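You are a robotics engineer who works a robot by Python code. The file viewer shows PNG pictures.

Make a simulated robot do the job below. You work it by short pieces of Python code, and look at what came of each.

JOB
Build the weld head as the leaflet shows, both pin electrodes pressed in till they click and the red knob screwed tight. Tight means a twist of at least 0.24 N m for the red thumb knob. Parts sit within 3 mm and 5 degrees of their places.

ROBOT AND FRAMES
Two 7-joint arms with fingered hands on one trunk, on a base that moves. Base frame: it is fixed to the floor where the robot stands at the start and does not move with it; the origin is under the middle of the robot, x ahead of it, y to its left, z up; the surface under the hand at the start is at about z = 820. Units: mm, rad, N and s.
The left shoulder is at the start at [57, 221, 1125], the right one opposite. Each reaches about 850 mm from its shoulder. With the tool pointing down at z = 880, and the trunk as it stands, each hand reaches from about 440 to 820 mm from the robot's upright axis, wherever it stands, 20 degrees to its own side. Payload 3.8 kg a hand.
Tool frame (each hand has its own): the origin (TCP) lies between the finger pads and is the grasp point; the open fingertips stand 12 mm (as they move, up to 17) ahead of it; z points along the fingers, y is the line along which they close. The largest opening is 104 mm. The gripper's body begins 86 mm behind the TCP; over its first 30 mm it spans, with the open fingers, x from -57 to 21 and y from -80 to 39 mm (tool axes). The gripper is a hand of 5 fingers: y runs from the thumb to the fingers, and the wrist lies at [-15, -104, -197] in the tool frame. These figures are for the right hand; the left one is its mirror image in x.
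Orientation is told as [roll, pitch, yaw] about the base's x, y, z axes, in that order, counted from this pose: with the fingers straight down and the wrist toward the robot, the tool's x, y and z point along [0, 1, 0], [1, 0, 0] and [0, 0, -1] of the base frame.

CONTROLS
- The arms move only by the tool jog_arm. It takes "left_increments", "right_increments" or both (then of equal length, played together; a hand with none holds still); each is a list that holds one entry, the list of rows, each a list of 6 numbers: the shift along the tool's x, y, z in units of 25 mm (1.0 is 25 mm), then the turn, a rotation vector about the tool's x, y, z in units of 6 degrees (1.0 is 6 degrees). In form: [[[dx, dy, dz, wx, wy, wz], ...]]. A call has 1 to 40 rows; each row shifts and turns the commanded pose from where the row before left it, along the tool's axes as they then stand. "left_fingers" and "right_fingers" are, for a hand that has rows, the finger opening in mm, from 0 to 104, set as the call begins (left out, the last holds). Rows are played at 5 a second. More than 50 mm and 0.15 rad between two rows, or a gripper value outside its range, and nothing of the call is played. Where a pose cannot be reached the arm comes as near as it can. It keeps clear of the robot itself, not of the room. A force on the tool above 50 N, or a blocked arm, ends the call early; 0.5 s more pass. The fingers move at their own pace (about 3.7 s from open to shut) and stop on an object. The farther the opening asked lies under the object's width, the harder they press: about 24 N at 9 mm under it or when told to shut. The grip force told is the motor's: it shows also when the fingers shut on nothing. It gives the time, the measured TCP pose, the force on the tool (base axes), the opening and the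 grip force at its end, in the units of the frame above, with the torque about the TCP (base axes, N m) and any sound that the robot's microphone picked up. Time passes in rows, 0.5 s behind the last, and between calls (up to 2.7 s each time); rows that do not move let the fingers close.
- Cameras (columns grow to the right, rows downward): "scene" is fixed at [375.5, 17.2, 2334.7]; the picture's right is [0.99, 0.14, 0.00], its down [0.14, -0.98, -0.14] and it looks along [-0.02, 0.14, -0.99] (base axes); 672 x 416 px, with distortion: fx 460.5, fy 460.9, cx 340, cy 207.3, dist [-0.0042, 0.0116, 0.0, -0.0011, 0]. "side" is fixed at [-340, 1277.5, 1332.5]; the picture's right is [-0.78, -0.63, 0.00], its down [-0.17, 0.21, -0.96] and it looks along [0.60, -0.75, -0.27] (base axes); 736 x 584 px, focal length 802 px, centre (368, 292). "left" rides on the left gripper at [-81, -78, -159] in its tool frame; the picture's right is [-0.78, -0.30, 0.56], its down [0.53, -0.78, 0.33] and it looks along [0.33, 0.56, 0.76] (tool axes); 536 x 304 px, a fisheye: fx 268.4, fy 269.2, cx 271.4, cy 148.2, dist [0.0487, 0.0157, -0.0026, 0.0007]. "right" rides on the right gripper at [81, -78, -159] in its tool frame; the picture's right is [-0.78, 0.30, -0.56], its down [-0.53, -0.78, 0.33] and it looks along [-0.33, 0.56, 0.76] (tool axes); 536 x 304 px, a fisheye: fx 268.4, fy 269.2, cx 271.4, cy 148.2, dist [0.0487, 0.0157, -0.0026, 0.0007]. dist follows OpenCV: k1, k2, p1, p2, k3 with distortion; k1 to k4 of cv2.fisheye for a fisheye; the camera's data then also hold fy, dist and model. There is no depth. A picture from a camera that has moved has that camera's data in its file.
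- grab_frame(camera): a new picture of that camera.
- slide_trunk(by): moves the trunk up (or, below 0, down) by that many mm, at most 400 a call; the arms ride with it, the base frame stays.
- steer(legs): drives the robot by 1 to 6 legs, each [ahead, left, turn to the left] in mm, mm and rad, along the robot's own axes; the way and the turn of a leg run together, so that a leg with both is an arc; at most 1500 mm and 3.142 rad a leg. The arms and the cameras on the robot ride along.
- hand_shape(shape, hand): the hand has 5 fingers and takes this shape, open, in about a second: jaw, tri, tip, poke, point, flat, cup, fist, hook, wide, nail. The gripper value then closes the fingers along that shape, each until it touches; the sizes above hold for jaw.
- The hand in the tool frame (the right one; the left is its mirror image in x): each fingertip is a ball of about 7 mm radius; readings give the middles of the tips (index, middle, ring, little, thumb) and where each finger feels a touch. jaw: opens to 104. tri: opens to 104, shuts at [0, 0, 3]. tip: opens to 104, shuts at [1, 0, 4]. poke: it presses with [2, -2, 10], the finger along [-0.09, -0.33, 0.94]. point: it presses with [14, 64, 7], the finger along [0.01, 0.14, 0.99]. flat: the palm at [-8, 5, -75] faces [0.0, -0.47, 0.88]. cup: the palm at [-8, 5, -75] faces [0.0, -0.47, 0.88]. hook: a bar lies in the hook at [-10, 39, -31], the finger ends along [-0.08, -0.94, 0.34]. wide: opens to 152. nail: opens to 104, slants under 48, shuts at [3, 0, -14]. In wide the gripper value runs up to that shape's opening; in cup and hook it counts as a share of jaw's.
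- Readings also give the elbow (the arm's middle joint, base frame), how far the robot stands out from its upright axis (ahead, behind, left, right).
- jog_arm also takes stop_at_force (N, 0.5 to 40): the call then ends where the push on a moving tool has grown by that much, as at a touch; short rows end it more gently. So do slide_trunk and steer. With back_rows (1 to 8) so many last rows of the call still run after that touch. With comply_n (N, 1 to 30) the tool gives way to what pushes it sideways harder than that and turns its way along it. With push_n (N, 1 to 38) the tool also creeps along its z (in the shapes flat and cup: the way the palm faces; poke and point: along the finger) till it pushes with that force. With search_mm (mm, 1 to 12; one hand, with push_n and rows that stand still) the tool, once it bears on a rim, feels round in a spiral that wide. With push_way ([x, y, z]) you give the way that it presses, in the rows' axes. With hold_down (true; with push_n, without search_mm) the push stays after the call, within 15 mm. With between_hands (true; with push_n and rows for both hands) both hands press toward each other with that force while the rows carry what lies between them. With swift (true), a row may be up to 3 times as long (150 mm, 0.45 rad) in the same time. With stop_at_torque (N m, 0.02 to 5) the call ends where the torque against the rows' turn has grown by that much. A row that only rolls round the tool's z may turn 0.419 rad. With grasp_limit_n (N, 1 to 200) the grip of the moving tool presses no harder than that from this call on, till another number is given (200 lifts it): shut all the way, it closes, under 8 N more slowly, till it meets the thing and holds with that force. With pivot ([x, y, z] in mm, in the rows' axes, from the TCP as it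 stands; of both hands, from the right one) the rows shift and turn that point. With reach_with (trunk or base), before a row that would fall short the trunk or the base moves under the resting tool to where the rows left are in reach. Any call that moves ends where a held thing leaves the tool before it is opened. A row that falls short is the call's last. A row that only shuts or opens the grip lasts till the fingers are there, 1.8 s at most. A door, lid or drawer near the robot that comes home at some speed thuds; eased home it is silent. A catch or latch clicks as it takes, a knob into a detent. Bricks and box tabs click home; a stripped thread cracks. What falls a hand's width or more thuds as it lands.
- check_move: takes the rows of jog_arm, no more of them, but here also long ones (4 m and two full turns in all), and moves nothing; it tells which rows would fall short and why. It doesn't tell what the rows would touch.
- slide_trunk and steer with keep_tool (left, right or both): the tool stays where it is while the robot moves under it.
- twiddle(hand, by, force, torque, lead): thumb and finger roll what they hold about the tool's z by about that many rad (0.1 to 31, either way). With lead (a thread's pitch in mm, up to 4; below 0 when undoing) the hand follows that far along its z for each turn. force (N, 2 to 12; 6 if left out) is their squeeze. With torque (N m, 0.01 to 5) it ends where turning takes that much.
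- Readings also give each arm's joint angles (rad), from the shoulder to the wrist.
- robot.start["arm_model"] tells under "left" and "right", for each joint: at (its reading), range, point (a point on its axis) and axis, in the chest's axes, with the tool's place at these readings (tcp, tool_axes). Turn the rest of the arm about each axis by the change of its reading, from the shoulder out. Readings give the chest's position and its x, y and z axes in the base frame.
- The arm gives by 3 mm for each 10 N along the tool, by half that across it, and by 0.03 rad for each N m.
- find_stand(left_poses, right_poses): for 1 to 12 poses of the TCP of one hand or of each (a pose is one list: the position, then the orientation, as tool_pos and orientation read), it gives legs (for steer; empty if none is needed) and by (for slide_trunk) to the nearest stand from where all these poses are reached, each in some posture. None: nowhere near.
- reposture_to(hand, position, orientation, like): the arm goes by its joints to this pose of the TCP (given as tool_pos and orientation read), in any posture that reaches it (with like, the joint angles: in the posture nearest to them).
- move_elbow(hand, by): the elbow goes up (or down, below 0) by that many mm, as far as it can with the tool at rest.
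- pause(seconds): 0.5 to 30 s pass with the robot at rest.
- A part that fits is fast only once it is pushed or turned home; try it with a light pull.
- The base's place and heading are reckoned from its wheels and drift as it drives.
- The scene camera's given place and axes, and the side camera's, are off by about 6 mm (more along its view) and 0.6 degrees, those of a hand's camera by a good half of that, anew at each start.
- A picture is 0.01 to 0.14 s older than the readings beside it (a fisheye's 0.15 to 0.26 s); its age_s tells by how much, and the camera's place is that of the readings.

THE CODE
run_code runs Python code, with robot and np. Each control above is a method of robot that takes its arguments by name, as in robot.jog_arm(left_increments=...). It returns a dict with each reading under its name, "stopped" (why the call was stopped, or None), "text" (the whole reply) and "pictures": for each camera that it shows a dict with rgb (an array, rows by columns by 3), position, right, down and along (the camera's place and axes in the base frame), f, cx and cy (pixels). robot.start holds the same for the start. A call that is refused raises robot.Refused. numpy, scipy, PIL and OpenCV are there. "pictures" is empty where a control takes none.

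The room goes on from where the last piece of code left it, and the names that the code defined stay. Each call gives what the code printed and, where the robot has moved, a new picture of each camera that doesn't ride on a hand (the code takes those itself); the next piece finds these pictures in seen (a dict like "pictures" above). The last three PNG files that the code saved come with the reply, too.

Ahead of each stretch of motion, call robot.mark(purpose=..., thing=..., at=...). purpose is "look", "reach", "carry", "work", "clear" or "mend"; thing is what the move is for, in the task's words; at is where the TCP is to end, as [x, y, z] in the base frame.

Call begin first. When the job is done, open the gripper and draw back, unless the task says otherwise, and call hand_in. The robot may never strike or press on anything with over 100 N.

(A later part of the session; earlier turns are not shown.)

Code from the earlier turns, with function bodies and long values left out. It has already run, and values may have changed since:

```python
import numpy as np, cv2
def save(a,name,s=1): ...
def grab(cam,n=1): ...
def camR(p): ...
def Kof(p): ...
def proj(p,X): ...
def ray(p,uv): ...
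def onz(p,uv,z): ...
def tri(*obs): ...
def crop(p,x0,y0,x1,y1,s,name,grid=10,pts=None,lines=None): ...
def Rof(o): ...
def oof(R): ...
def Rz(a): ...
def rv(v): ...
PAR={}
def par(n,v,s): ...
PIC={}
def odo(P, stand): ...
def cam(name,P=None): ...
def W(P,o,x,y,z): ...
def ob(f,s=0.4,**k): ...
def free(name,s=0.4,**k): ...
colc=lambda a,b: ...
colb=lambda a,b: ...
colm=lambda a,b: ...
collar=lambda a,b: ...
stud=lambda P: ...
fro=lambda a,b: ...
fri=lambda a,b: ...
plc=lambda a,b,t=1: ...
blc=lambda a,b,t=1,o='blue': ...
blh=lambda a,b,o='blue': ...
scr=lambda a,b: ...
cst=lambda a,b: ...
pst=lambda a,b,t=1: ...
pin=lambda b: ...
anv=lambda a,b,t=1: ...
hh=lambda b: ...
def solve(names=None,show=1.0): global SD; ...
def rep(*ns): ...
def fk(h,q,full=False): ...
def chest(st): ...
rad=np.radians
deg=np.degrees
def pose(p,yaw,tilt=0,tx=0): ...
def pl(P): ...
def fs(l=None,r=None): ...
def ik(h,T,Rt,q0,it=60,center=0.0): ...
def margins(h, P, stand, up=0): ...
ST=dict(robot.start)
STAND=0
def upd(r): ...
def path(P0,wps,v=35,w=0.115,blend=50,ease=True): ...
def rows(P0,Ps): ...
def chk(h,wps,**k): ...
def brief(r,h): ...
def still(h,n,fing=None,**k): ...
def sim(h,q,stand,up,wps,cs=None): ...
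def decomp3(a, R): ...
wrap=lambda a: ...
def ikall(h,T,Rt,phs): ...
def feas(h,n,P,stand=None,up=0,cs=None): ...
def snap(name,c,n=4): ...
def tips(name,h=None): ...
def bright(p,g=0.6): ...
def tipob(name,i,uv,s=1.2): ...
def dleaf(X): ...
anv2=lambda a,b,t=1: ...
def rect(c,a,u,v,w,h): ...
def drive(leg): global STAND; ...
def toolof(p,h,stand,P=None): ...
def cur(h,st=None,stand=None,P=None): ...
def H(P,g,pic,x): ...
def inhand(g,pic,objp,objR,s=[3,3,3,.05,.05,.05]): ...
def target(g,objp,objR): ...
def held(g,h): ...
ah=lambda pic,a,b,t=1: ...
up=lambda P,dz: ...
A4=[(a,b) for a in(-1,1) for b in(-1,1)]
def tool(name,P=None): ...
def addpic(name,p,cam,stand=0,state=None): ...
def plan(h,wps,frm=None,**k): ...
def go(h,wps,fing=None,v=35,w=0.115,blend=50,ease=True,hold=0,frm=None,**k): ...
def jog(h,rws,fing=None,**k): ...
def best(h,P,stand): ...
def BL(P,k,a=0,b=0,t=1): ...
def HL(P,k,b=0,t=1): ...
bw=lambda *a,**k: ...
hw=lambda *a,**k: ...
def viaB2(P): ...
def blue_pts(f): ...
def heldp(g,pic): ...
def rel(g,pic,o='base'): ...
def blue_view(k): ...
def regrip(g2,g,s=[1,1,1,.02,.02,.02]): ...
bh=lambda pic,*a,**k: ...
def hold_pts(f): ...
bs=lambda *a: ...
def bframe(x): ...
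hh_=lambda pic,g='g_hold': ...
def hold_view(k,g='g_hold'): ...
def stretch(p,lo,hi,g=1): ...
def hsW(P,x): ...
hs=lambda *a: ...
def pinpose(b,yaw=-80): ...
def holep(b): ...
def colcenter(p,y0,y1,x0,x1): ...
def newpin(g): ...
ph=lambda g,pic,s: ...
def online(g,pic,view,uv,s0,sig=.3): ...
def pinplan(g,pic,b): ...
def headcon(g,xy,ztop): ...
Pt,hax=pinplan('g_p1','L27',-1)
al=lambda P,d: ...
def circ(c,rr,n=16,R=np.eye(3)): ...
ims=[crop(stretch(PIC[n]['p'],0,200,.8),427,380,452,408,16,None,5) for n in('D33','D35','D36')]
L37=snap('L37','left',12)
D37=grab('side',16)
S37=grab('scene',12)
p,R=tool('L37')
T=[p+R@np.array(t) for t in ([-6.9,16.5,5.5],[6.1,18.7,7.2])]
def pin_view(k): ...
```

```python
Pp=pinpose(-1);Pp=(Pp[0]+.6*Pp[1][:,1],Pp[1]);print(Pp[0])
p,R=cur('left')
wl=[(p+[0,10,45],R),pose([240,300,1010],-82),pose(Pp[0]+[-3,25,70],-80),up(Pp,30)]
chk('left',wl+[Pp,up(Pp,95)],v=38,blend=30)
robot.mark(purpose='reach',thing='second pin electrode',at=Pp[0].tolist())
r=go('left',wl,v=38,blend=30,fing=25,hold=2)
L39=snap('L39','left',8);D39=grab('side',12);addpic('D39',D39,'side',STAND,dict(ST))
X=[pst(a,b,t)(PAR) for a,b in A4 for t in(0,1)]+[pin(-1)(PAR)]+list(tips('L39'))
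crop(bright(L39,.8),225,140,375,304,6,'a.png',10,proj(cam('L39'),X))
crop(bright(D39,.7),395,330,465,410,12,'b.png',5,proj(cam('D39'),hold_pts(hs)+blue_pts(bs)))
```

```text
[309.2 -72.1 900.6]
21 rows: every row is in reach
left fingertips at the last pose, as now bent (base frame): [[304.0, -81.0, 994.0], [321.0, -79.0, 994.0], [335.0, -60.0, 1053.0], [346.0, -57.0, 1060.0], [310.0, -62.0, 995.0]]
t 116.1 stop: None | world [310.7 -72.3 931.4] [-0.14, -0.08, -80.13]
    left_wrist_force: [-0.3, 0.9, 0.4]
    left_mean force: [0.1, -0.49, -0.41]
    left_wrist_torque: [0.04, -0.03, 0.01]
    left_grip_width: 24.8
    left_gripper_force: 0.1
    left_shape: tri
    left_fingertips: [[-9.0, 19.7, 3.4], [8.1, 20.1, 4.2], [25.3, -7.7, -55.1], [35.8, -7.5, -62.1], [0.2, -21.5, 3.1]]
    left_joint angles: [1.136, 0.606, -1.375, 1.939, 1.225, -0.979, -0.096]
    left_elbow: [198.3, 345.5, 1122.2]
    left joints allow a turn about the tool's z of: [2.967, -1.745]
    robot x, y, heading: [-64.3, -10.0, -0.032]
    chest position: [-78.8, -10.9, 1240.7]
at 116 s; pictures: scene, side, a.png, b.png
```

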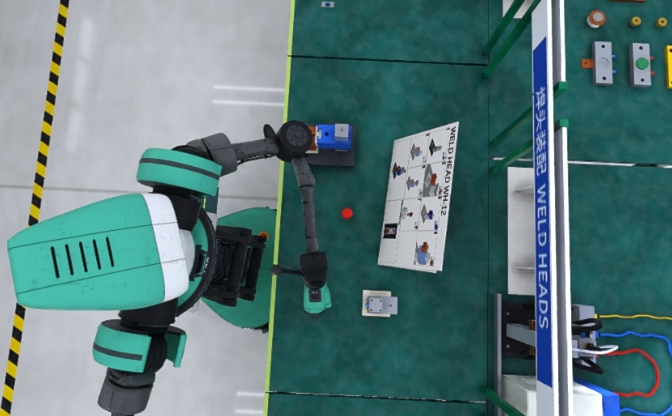

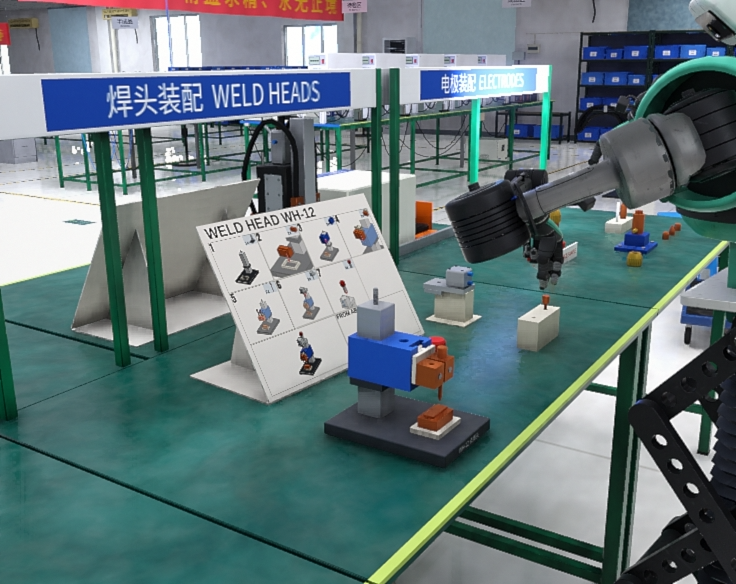

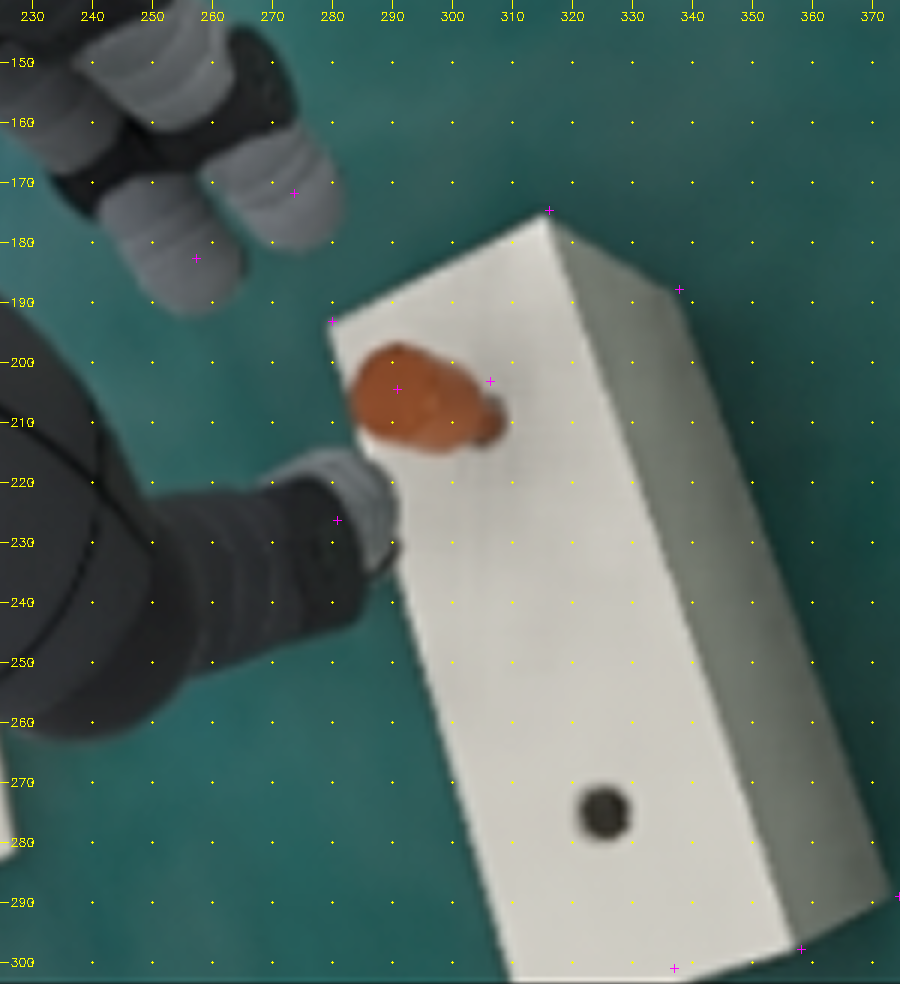

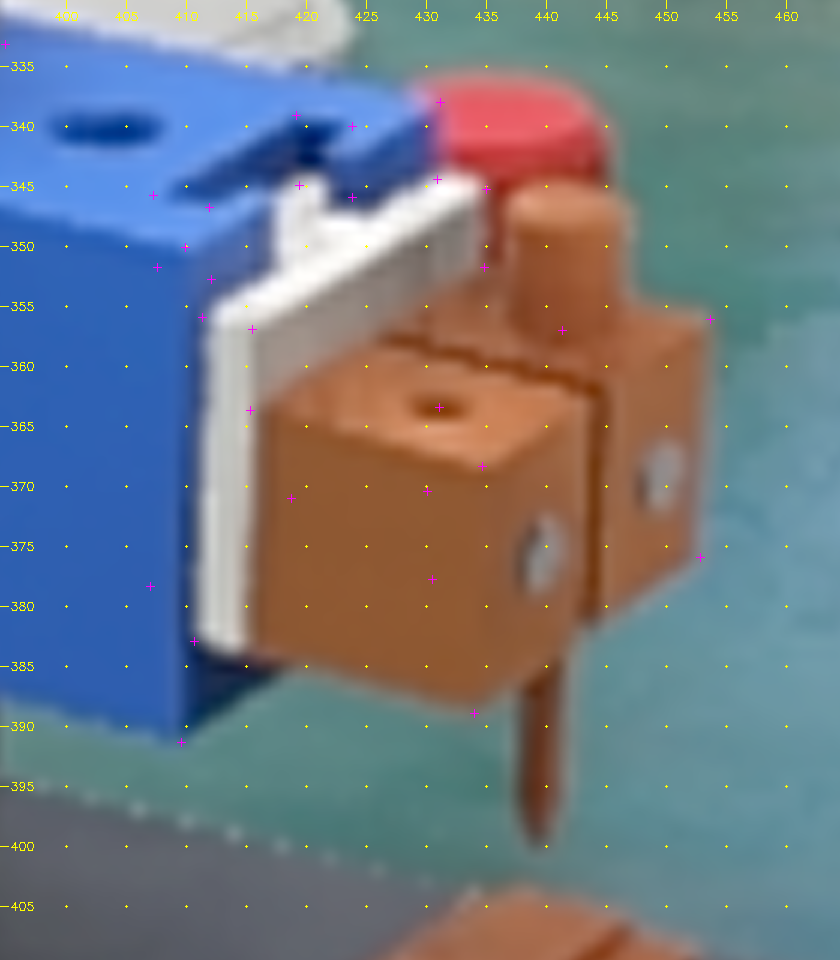

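```python
ob(pst(-1,-1),L39=(315.7,175));ob(pst(1,-1),L39=(279.2,193.5));ob(pst(-1,1),L39=(357.3,298));ob(pin(-1),L39=(289.8,204.8))
solve(['n_L39'],show=1.9)
Pp=(Pp[0]+[0,0,-.3],Pp[1])
r=go('left',[up(Pp,14),Pp],frm=tool('L39'),v=11,blend=6,hold=1)
L40=snap('L40','left',8)
X=[pst(a,b,t)(PAR) for a,b in A4 for t in(0,1)]+[pin(-1)(PAR)]+list(tips('L40'))
crop(bright(L40,.7),235,150,335,250,6,'a.png',10,proj(cam('L40'),X))
uv=proj(cam('L40'),[pin(-1)(PAR)])[0].round().astype(int);c=L40['rgb'][uv[1],uv[0]].astype(int);print(c)
e=Pp[0]-cur('left')[0];print(e)
if c[0]>1.6*c[1]:
    r=go('left',[(cur('left')[0]+.6*e,cur('left')[1])],fing=0,hold=3,grasp_limit_n=16)
    L41=snap('L41','left',8);crop(bright(L41,.7),235,150,335,250,6,'b.png',10)
```

```text
chi2 449.2 n 1129
t 117.5 stop: None | world [309.3 -71.9 900.3] [0.47, -0.19, -80.0]
    left_wrist_force: [-0.6, 0.3, 0.2]
    left_wrist_torque: [-0.02, -0.03, 0.0]
    left_grip_width: 24.8
    left_gripper_force: 0.1
    left_shape: tri
    left_fingertips: [[-9.0, 19.7, 3.4], [8.1, 20.1, 4.2], [25.3, -7.7, -55.1], [35.8, -7.5, -62.1], [0.2, -21.5, 3.1]]
    left_joint angles: [1.084, 0.6, -1.405, 1.908, 1.168, -0.927, -0.115]
    left_elbow: [193.3, 343.3, 1111.7]
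    left joints allow a turn about the tool's z of: [2.967, -1.745]
    robot x, y, heading: [-64.3, -10.0, -0.032]
    chest position: [-78.8, -10.9, 1240.6]
[88 39 19]
[-0.1 -0.2 -0. ]
t 119.6 stop: None | world [309.3 -72.  900.2] [0.46, -0.2, -80.0]
    left_wrist_force: [0.6, -0.4, 0.9]
    left_mean force: [-0.38, -0.24, -0.19]
    left_wrist_torque: [0.0, 0.02, 0.0]
    left_grip_width: 5.4
    left_gripper_force: 10.9
    left_shape: tri
    left_fingertips: [[-9.6, 6.4, 4.7], [9.3, 9.5, 3.7], [24.8, -5.8, -63.1], [36.3, -6.9, -68.5], [-0.4, -11.0, 3.1]]
    left_touch: [[-5.2, 5.0, 4.2], [6.3, 5.3, 3.8], -, -, [1.1, -6.2, 3.5]]
    left_joint angles: [1.084, 0.6, -1.405, 1.908, 1.168, -0.925, -0.115]
    left_elbow: [193.3, 343.3, 1111.7]
    left joints allow a turn about the tool's z of: [2.967, -1.745]
    robot x, y, heading: [-64.3, -10.0, -0.032]
    chest position: [-78.8, -10.9, 1240.6]
at 120 s; pictures: scene, side, a.png, b.png
```

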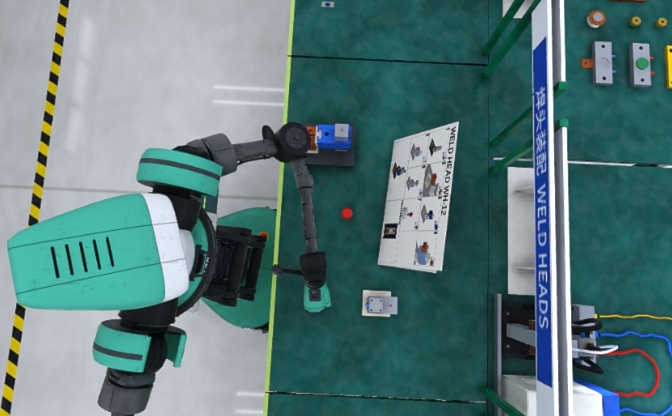

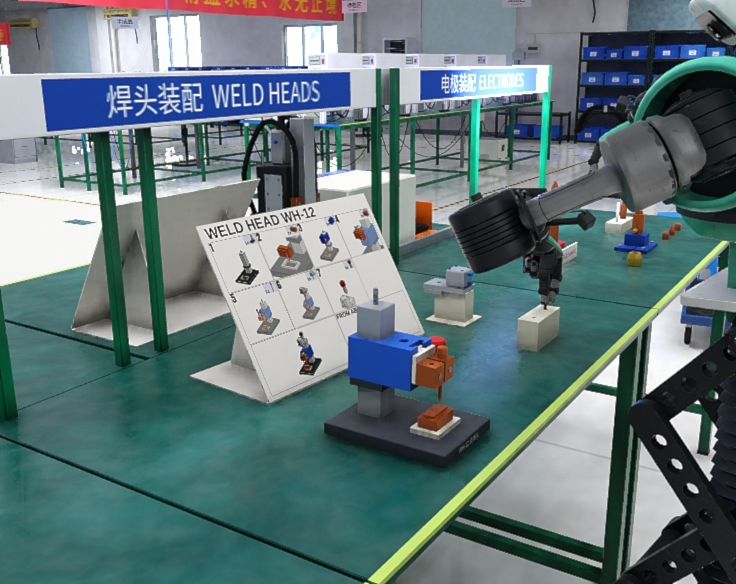

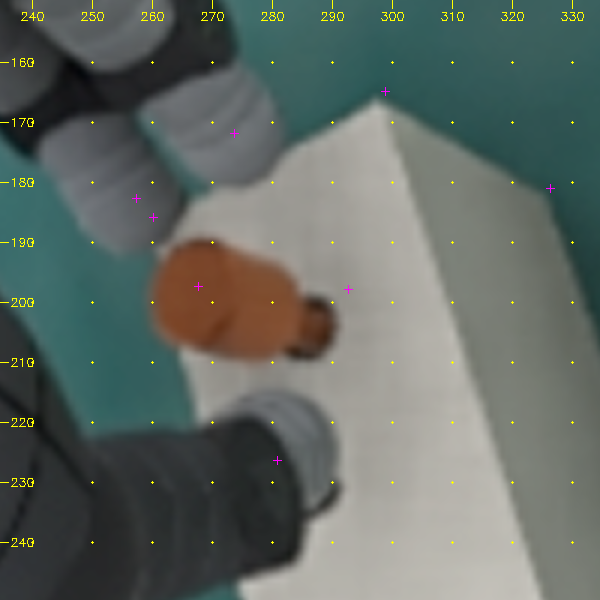

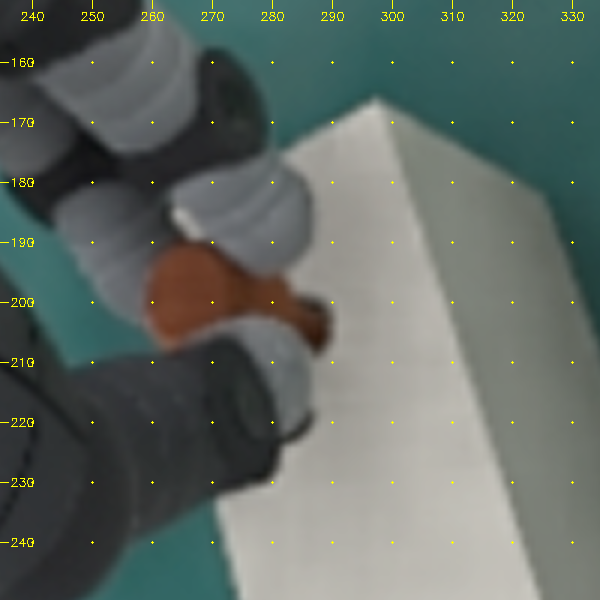

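```python
P0=cur('left')
Po=(holep(1)+[-1.5,0,78+15],Rof([rad(1),rad(-1),rad(-84.5)]))
robot.mark(purpose='carry',thing='second pin electrode',at=(holep(1)+[0,0,22]).tolist())
Ps=path(P0,[up(P0,24)],v=8,ease=False);Ps+=path(Ps[-1],[up(P0,100),pose([250,280,1056],-83),(Po[0]+[0,-12,24],Po[1]),Po],v=30,blend=22)
print(min(p[0][2] for p in Ps if 395<p[0][1]<428),robot.check_move(left_increments=[rows(P0,Ps)])['text'])
r=upd(robot.jog_arm(left_increments=[rows(P0,Ps)+[[0.]*6]*2])); brief(r,'left')
L42=snap('L42','left',8);D42=grab('side',12);addpic('D42',D42,'side',STAND,dict(ST))
X=hold_pts(hs)+[fro(a,b)(PAR) for a,b in A4]+[bs('c',-1,b,1)(PAR) for b in(-1,1)]
crop(stretch(L42,5,200,.85),252,160,362,250,12,'a.png',5,proj(cam('L42'),X))
crop(stretch(D42,0,220,.8),405,290,465,375,14,'b.png',5,proj(cam('D42'),X))
```

```text
1052.9661105441487 every row is in reach
left fingertips at the last pose, as now bent (base frame): [[213.0, 431.0, 1032.0], [231.0, 430.0, 1032.0], [244.0, 448.0, 1099.0], [255.0, 450.0, 1105.0], [220.0, 450.0, 1033.0]]
t 125.3 stop: None | world [ 221.2  439.  1035.2] [0.74, -0.57, -84.28]
    left_wrist_force: [-1.1, 0.5, -0.4]
    left_mean force: [0.62, -0.36, -0.63]
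    left_wrist_torque: [0.04, -0.04, 0.0]
    left_grip_width: 4.9
    left_gripper_force: 11.1
    left_shape: tri
    left_fingertips: [[-7.9, 6.0, 3.5], [9.3, 9.5, 3.7], [25.3, -3.7, -65.5], [36.5, -5.5, -70.2], [-0.4, -11.0, 3.1]]
    left_touch: [[-4.1, 4.1, 4.0], [6.7, 6.2, 3.6], -, -, [0.9, -5.8, 3.3]]
    left_joint angles: [1.14, 1.967, -1.26, 1.841, 2.377, -1.398, -1.672]
    left_elbow: [-95.3, 491.9, 1291.3]
    left joints allow a turn about the tool's z of: [1.222, -1.396]
    robot x, y, heading: [-64.3, -10.0, -0.032]
    chest position: [-79.2, -10.7, 1241.2]
at 125 s; pictures: scene, side, a.png, b.png
```

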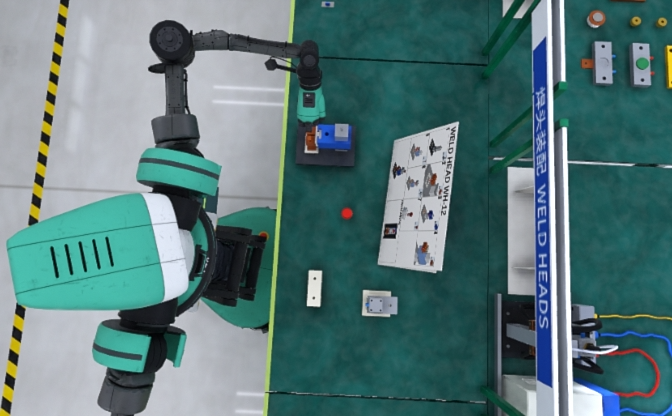

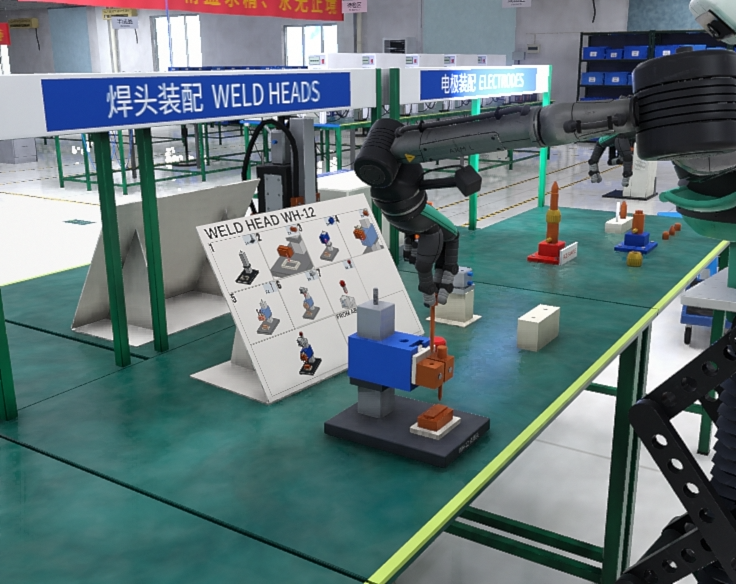

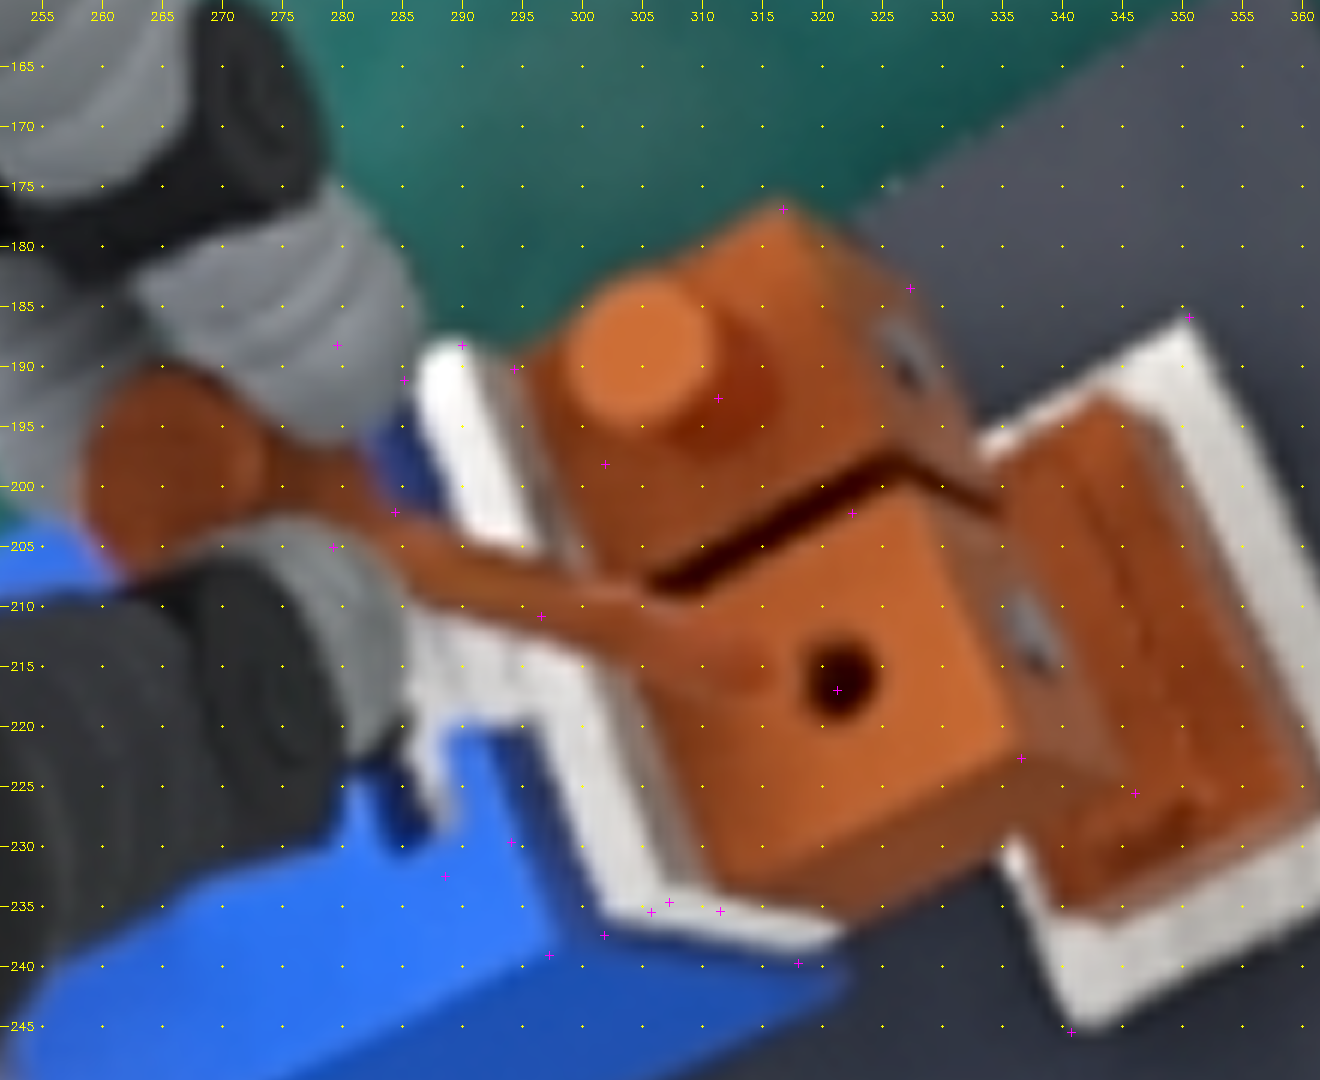

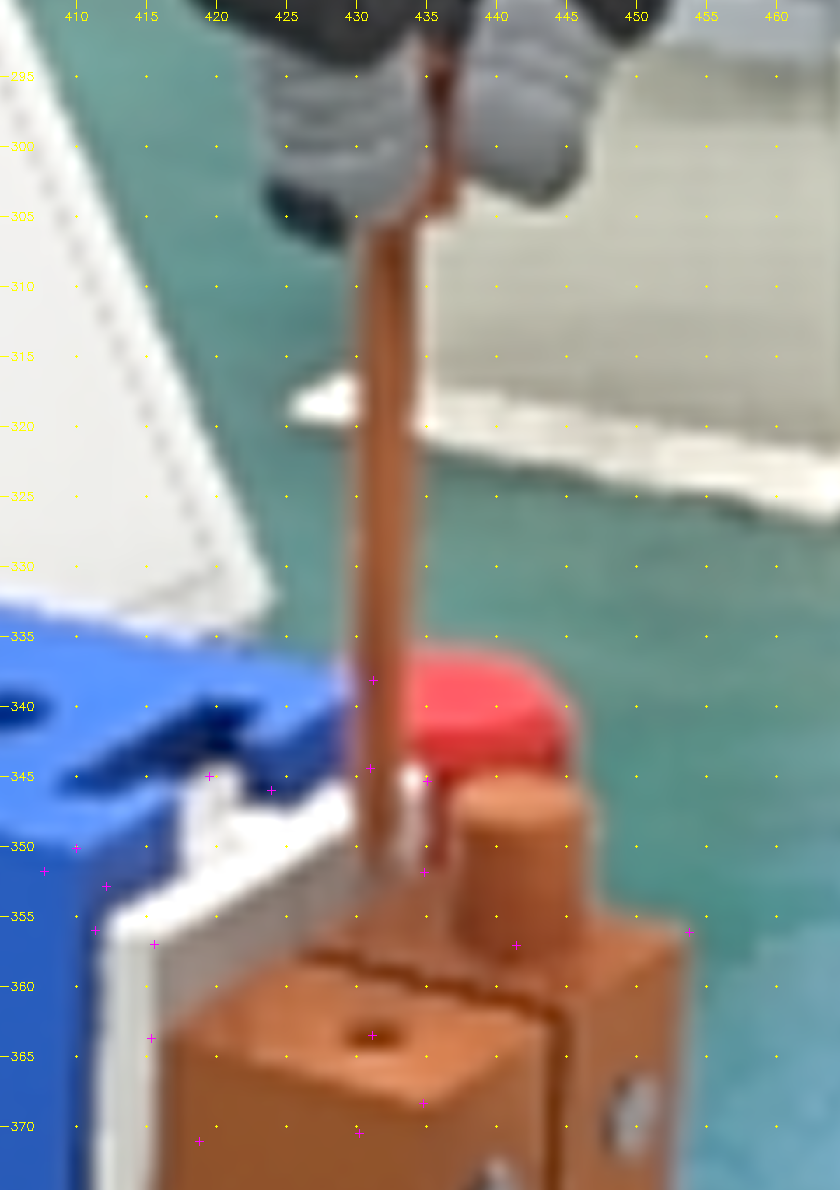

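```python
newpin('g_p2');headcon('g_p2',[1,.5],-2.4)
ob(ph('g_p2','L42','top'),L42=(265.2,198.5));ob(ph('g_p2','L42',0),.6,L42=(315,215.6),D42=(431.3,352));online('g_p2','L42','D42',(432.3,310),58,.2);online('g_p2','L42','D42',(431.6,333),28,.25);online('g_p2','L42','L42',(294,208.8),40)
ob(hs('hole',1,1),.3,L42=(321.4,216.1));ob(hs('cf',-1,1),L42=(316.8,175.7));ob(hs('cf',1,1),L42=(336.7,221.5));ob(hs('cb',1,1),L42=(311.3,234));ob(hs('p1',1,1),L42=(301.9,236.1));ob(hs('p1',-1,1),L42=(285.7,189.7));ob(fro(-1,-1),L42=(350.6,185.6));ob(fro(1,1),L42=(341.3,245.4));ob(bs('c',-1,1,1),.6,L42=(298.2,238.2));ob(bs('c',-1,1,0),.6,L42=(322.8,241))
free('head1',L42=(304.8,188.9),D42=(441.9,346.5))
solve(show=1.8); rep('n_L42','hseat','g_p2','pinL');print(PAR['head1']-holep(-1))
Pt,hax=pinplan('g_p2','L42',1);print(Pt[0],deg(oof(Pt[1])))
P0=tool('L42')
if np.linalg.norm((Pt[0]-P0[0])[:2])<5:
    Ps=path(P0,[al(Pt,6),al(Pt,-7)],v=3.5,blend=0,ease=False)+path(al(Pt,-7),[al(Pt,-57)],v=5,ease=False)
    r=upd(robot.jog_arm(left_increments=[rows(P0,Ps)],stop_at_force=4)); brief(r,'left')
    print('depth',(Pt[0]-cur('left')[0])@hax);pin_view(43)
```

```text
chi2 545.7 n 1168
n_L42 [ 0.009  0.478 -0.176 -0.001 -0.001  0.   ] +- [0.482 0.48  0.584 0.002 0.002 0.002]
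hseat [ 0.258 -0.243 -0.629 -0.003 -0.018 -0.001] +- [0.305 0.289 0.39  0.006 0.008 0.006]
g_p2 [ 0.478 -2.078 77.597  0.032 -0.01   0.   ] +- [0.608 0.706 0.906 0.009 0.008 0.   ]
pinL [80.648] +- [0.84]
[-0.4  0.4 15.7]
tip-hole [-0.5  2.6 18. ] turn [-1.2 -1.1 -0. ] axis [ -2.1  -0.3 100. ]
[ 221.2  438.7 1017.2] [  1.8  -1.8 -84.3]
t 129.4 stop: None | world [221.1 438.5 960.6] [1.57, -2.19, -84.25]
    left_wrist_force: [1.0, -0.3, 0.3]
    left_wrist_torque: [0.04, -0.03, 0.0]
    left_grip_width: 5.0
    left_gripper_force: 11.8
    left_shape: tri
    left_fingertips: [[-7.9, 6.0, 3.5], [9.3, 9.5, 3.7], [25.3, -3.7, -65.5], [36.5, -5.5, -70.2], [1.9, -10.6, 3.4]]
    left_touch: [[-4.1, 4.5, 4.2], [7.4, 6.5, 4.3], -, -, [1.7, -6.2, 3.0]]
    left_joint angles: [1.096, 1.906, -1.431, 1.796, 2.393, -1.236, -1.829]
    left_elbow: [-85.0, 496.6, 1279.2]
    left joints allow a turn about the tool's z of: [1.92, -1.92]
    robot x, y, heading: [-64.3, -10.0, -0.032]
    chest position: [-79.0, -10.8, 1241.3]
depth 56.55869337196719
at 129 s; pictures: scene, side, a.png
```

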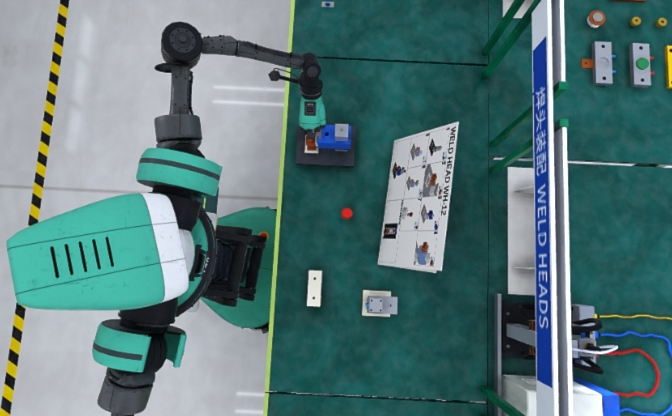

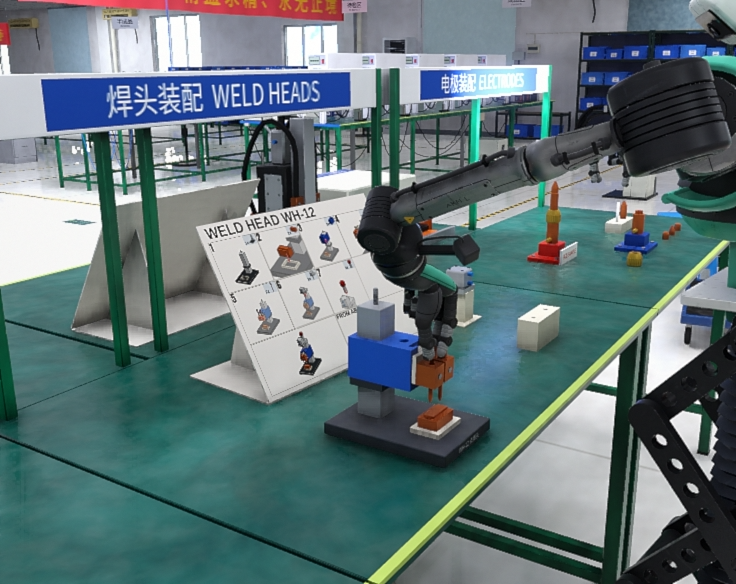

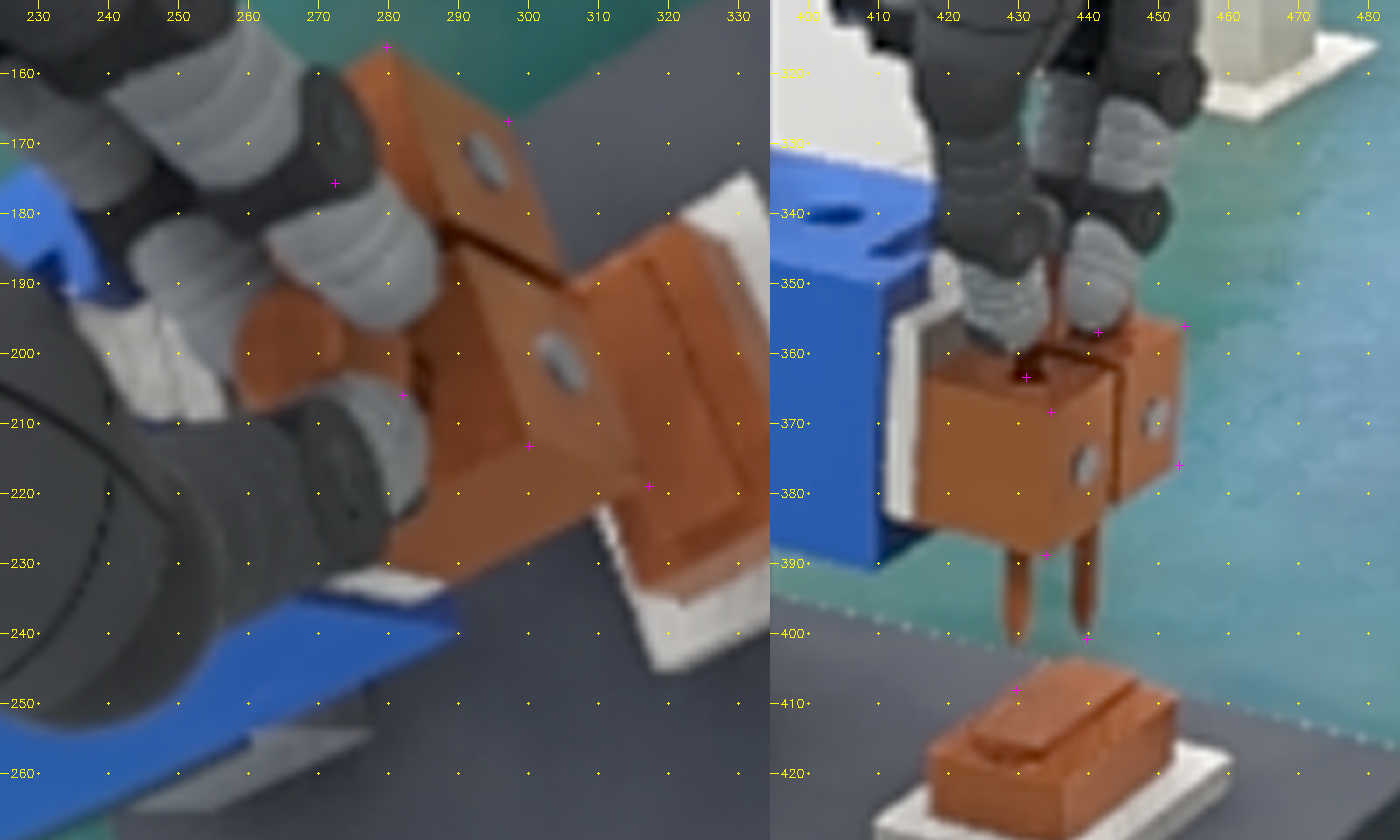

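```python
robot.mark(purpose='clear',thing='second pin electrode',at=[223,438,990])
r=still('left',1,fing=14)
if 'left_touch' not in r or not any(isinstance(t,list) for t in r['left_touch']):
    p,R=cur('left')
    r=go('left',[(p+[0,0,15],R),pose([224,438,988],-84.5)],v=14,blend=6)
    robot.mark(purpose='reach',thing='second pin electrode',at=[225,437,966])
    r=upd(robot.hand_shape(shape='poke',hand='left')); brief(r,'left')
pin_view(44)
```

```text
t 130.9 stop: None | world [221.  438.6 960.7] [1.56, -2.17, -84.23]
    left_wrist_force: [0.2, -0.5, 0.6]
    left_mean force: [0.03, 0.04, -0.12]
    left_wrist_torque: [-0.03, -0.03, -0.01]
    left_grip_width: 14.7
    left_gripper_force: 0.1
    left_shape: tri
    left_fingertips: [[-7.8, 14.6, 3.8], [9.2, 13.9, 3.7], [25.1, -9.0, -57.4], [35.3, -8.8, -63.9], [-0.6, -14.4, 3.3]]
    left_joint angles: [1.096, 1.906, -1.431, 1.796, 2.393, -1.236, -1.827]
    left_elbow: [-85.0, 496.6, 1279.2]
    left joints allow a turn about the tool's z of: [1.92, -1.92]
    robot x, y, heading: [-64.3, -10.0, -0.032]
    chest position: [-79.1, -10.8, 1241.2]
t 132.1 stop: None | world [224.3 436.8 987.7] [0.24, 0.16, -84.7]
    left_wrist_force: [0.9, 0.2, -1.0]
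    left_wrist_torque: [-0.04, -0.01, 0.0]
    left_grip_width: 14.6
    left_gripper_force: 0.0
    left_shape: tri
    left_fingertips: [[-7.8, 14.6, 3.8], [7.4, 13.3, 4.5], [24.9, -7.1, -55.7], [37.3, -8.4, -62.2], [-0.6, -14.4, 3.3]]
    left_joint angles: [1.1, 1.92, -1.344, 1.827, 2.346, -1.3, -1.73]
    left_elbow: [-85.1, 495.1, 1282.2]
    left joints allow a turn about the tool's z of: [1.396, -1.571]
    robot x, y, heading: [-64.3, -10.0, -0.032]
    chest position: [-78.8, -10.8, 1241.2]
t 133.7 stop: None | world [224.1 436.8 987.6] [0.25, 0.11, -84.71]
    left_wrist_force: [0.5, -0.3, -1.1]
    left_wrist_torque: [-0.02, 0.03, 0.02]
    left_grip_width: 0.0
    left_gripper_force: 0.1
    left_shape: poke
    left_fingertips: [[-2.0, 5.6, 5.4], [9.1, -2.9, -44.4], [25.0, -7.3, -53.1], [37.8, -9.2, -55.9], [-9.6, 0.7, -39.6]]
    left_joint angles: [1.1, 1.92, -1.344, 1.826, 2.347, -1.3, -1.73]
    left_elbow: [-85.1, 495.1, 1282.2]
    robot x, y, heading: [-64.3, -10.0, -0.032]
    chest position: [-79.0, -10.7, 1241.2]
at 134 s; pictures: scene, side, a.png
```

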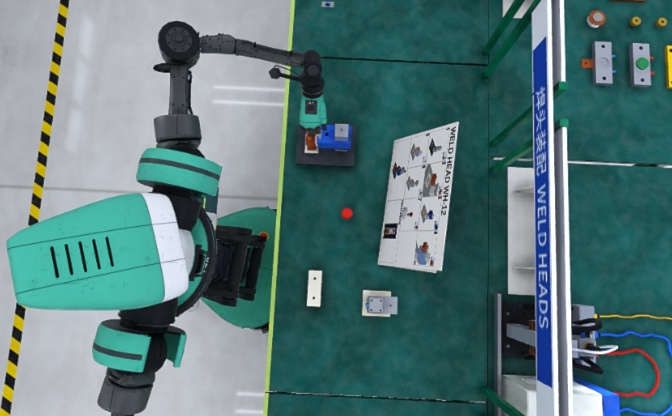

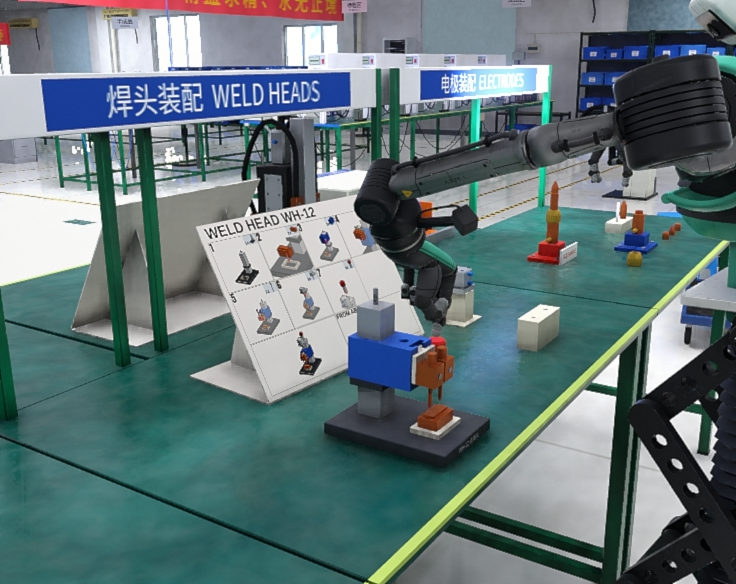

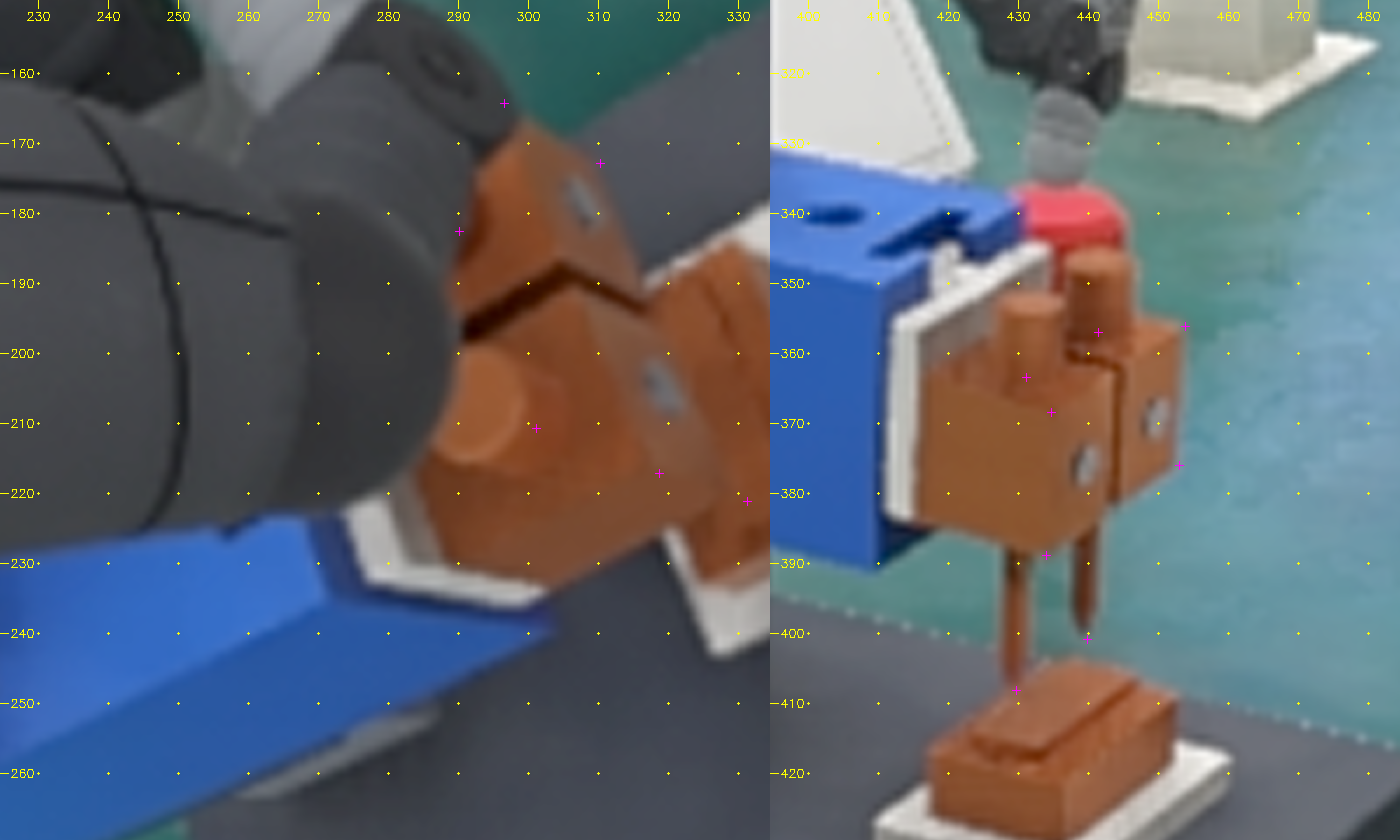

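```python
d=np.array([.09,-.33,.94]);d/=np.linalg.norm(d);w=np.cross(d,[0,0,1]);Rk=Rof([0,0,rad(-84.5)])@rv(w/np.linalg.norm(w)*np.arccos(d[2]));print(Rk@d)
ball=np.array([-2.6,.3,3.4])
def headtop(b): return holep(b)+hax*15.7
def pokepose(b,gap): return headtop(b)+[0,0,7+gap]-Rk@ball,Rk
chk('left',[pokepose(1,8),pokepose(1,-10),pokepose(-1,-10)],v=15,w=.1,blend=0)
r=go('left',[pokepose(1,7)],v=12,w=.09,hold=1)
p,R=cur('left');print('ball-head',p+R@np.array(r['left_fingertips'][0])-headtop(1))
D45=grab('side',12);addpic('D45',D45,'side',STAND,dict(ST))
crop(bright(D45,.7),395,295,475,385,10,'a.png',5,proj(cam('D45'),[headtop(1),headtop(1)+[0,0,14],p+R@np.array(r['left_fingertips'][0])]))
```

```text
[-0. -0. -1.]
9 rows: every row is in reach
left fingertips at the last pose, as now bent (base frame): [[228.0, 404.0, 954.0], [240.0, 431.0, 995.0], [256.0, 438.0, 1001.0], [269.0, 443.0, 1003.0], [222.0, 423.0, 994.0]]
t 135.5 stop: None | world [225.7 440.9 972.5] [-5.64, -19.24, -83.6]
    left_wrist_force: [0.0, -1.0, 0.2]
    left_wrist_torque: [0.0, 0.0, -0.02]
    left_grip_width: 0.0
    left_gripper_force: 0.1
    left_shape: poke
    left_fingertips: [[-1.6, 1.3, 2.6], [8.7, -4.4, -47.0], [24.7, -7.0, -55.3], [36.9, -8.1, -62.4], [-6.1, -2.8, -41.6]]
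    left_joint angles: [1.086, 1.747, -1.473, 1.484, 2.658, -1.52, -1.937]
    left_elbow: [-45.5, 500.6, 1254.6]
    left joints allow a turn about the tool's z of: [1.396, -2.094]
    robot x, y, heading: [-64.3, -10.0, -0.032]
    chest position: [-79.1, -10.8, 1241.2]
ball-head [ 0.3  0.1 15.3]
at 136 s; pictures: scene, side, a.png
```

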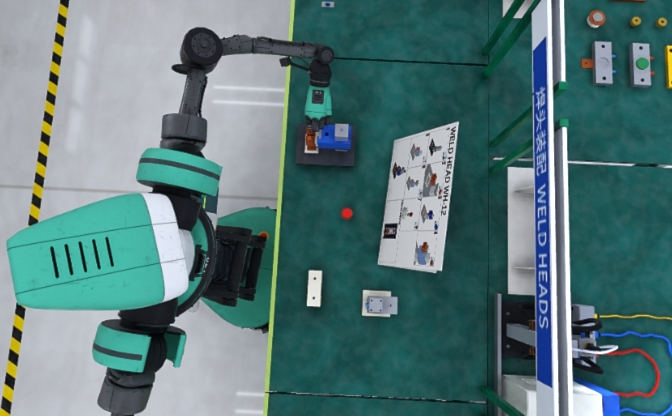

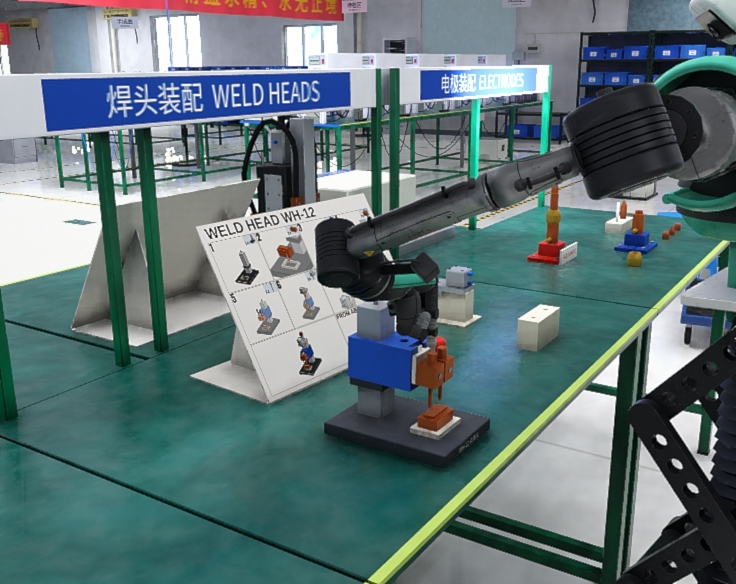

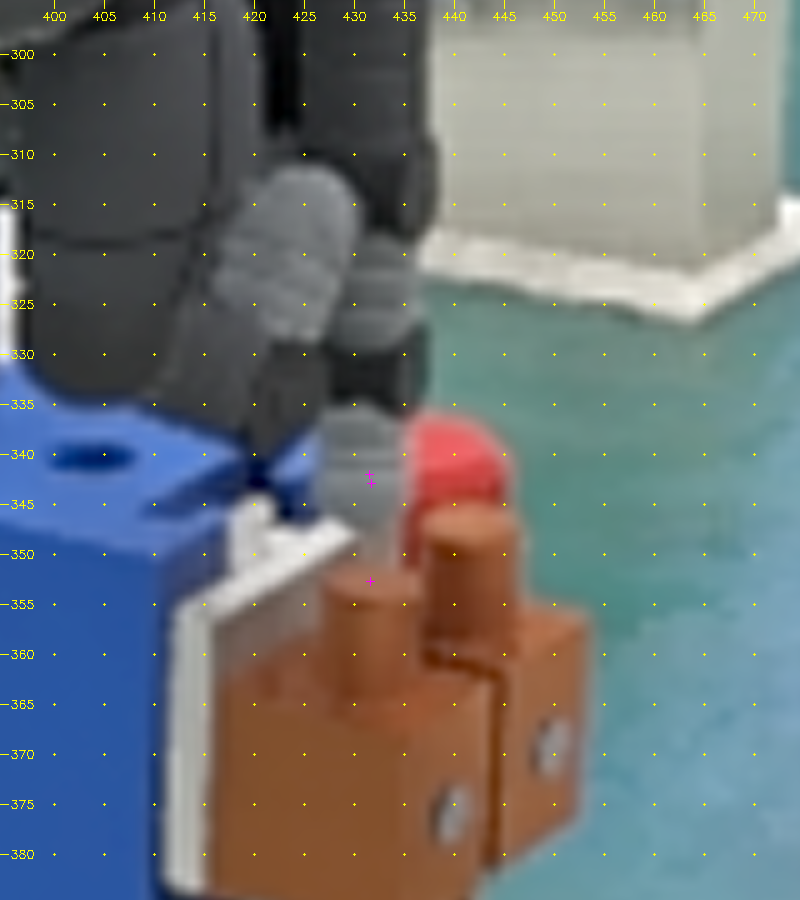

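```python
def press(gap,F=18):
    P0=cur('left');ds=np.cumsum([gap/3]*3+[1.3]*10)
    r=upd(robot.jog_arm(left_increments=[rows(P0,[up(P0,-x) for x in ds])],stop_at_force=F)); brief(r,'left');return r
robot.mark(purpose='work',thing='second pin electrode',at=pokepose(1,-1)[0].tolist())
r=press(7)
p,R=cur('left');print('ball-head',p+R@np.array(r['left_fingertips'][0])-headtop(1))
D46=grab('side',12);addpic('D46',D46,'side',STAND,dict(ST))
save(np.hstack([crop(bright(D,.7),410,330,460,415,10,None,5) for D in(D45,D46)]),'a.png')
```

```text
t 138.8 stop: stopped in row 13 (left hand): the force on the tool changed by as much as was asked; the commanded pose now lies on the row's line, as far along as the tool got | world [225.6 440.6 962.9] [-5.33, -19.54, -83.62]
    left_wrist_force: [1.4, 1.0, 3.1]
    left_wrist_torque: [-0.02, -0.01, 0.0]
    left_grip_width: 0.0
    left_gripper_force: 0.0
    left_shape: poke
    left_fingertips: [[-1.6, 1.3, 2.6], [8.7, -4.4, -47.0], [24.7, -7.0, -55.3], [36.9, -8.1, -62.4], [-6.1, -2.8, -41.6]]
    left_touch: [[0.8, 1.6, 9.5], -, -, -, -]
    left_joint angles: [1.072, 1.733, -1.489, 1.47, 2.669, -1.506, -1.967]
    left_elbow: [-41.4, 502.7, 1252.6]
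    left joints allow a turn about the tool's z of: [1.396, -2.094]
    robot x, y, heading: [-64.3, -10.0, -0.032]
    chest position: [-80.8, -11.0, 1242.6]
    heard: snap
    stopped in row 13 (left hand): the force on the tool changed by as much as was asked; the commanded pose now lies on the row's line, as far along as the tool got
ball-head [ 0.2 -0.2  5.7]
at 139 s; pictures: scene, side, a.png
```

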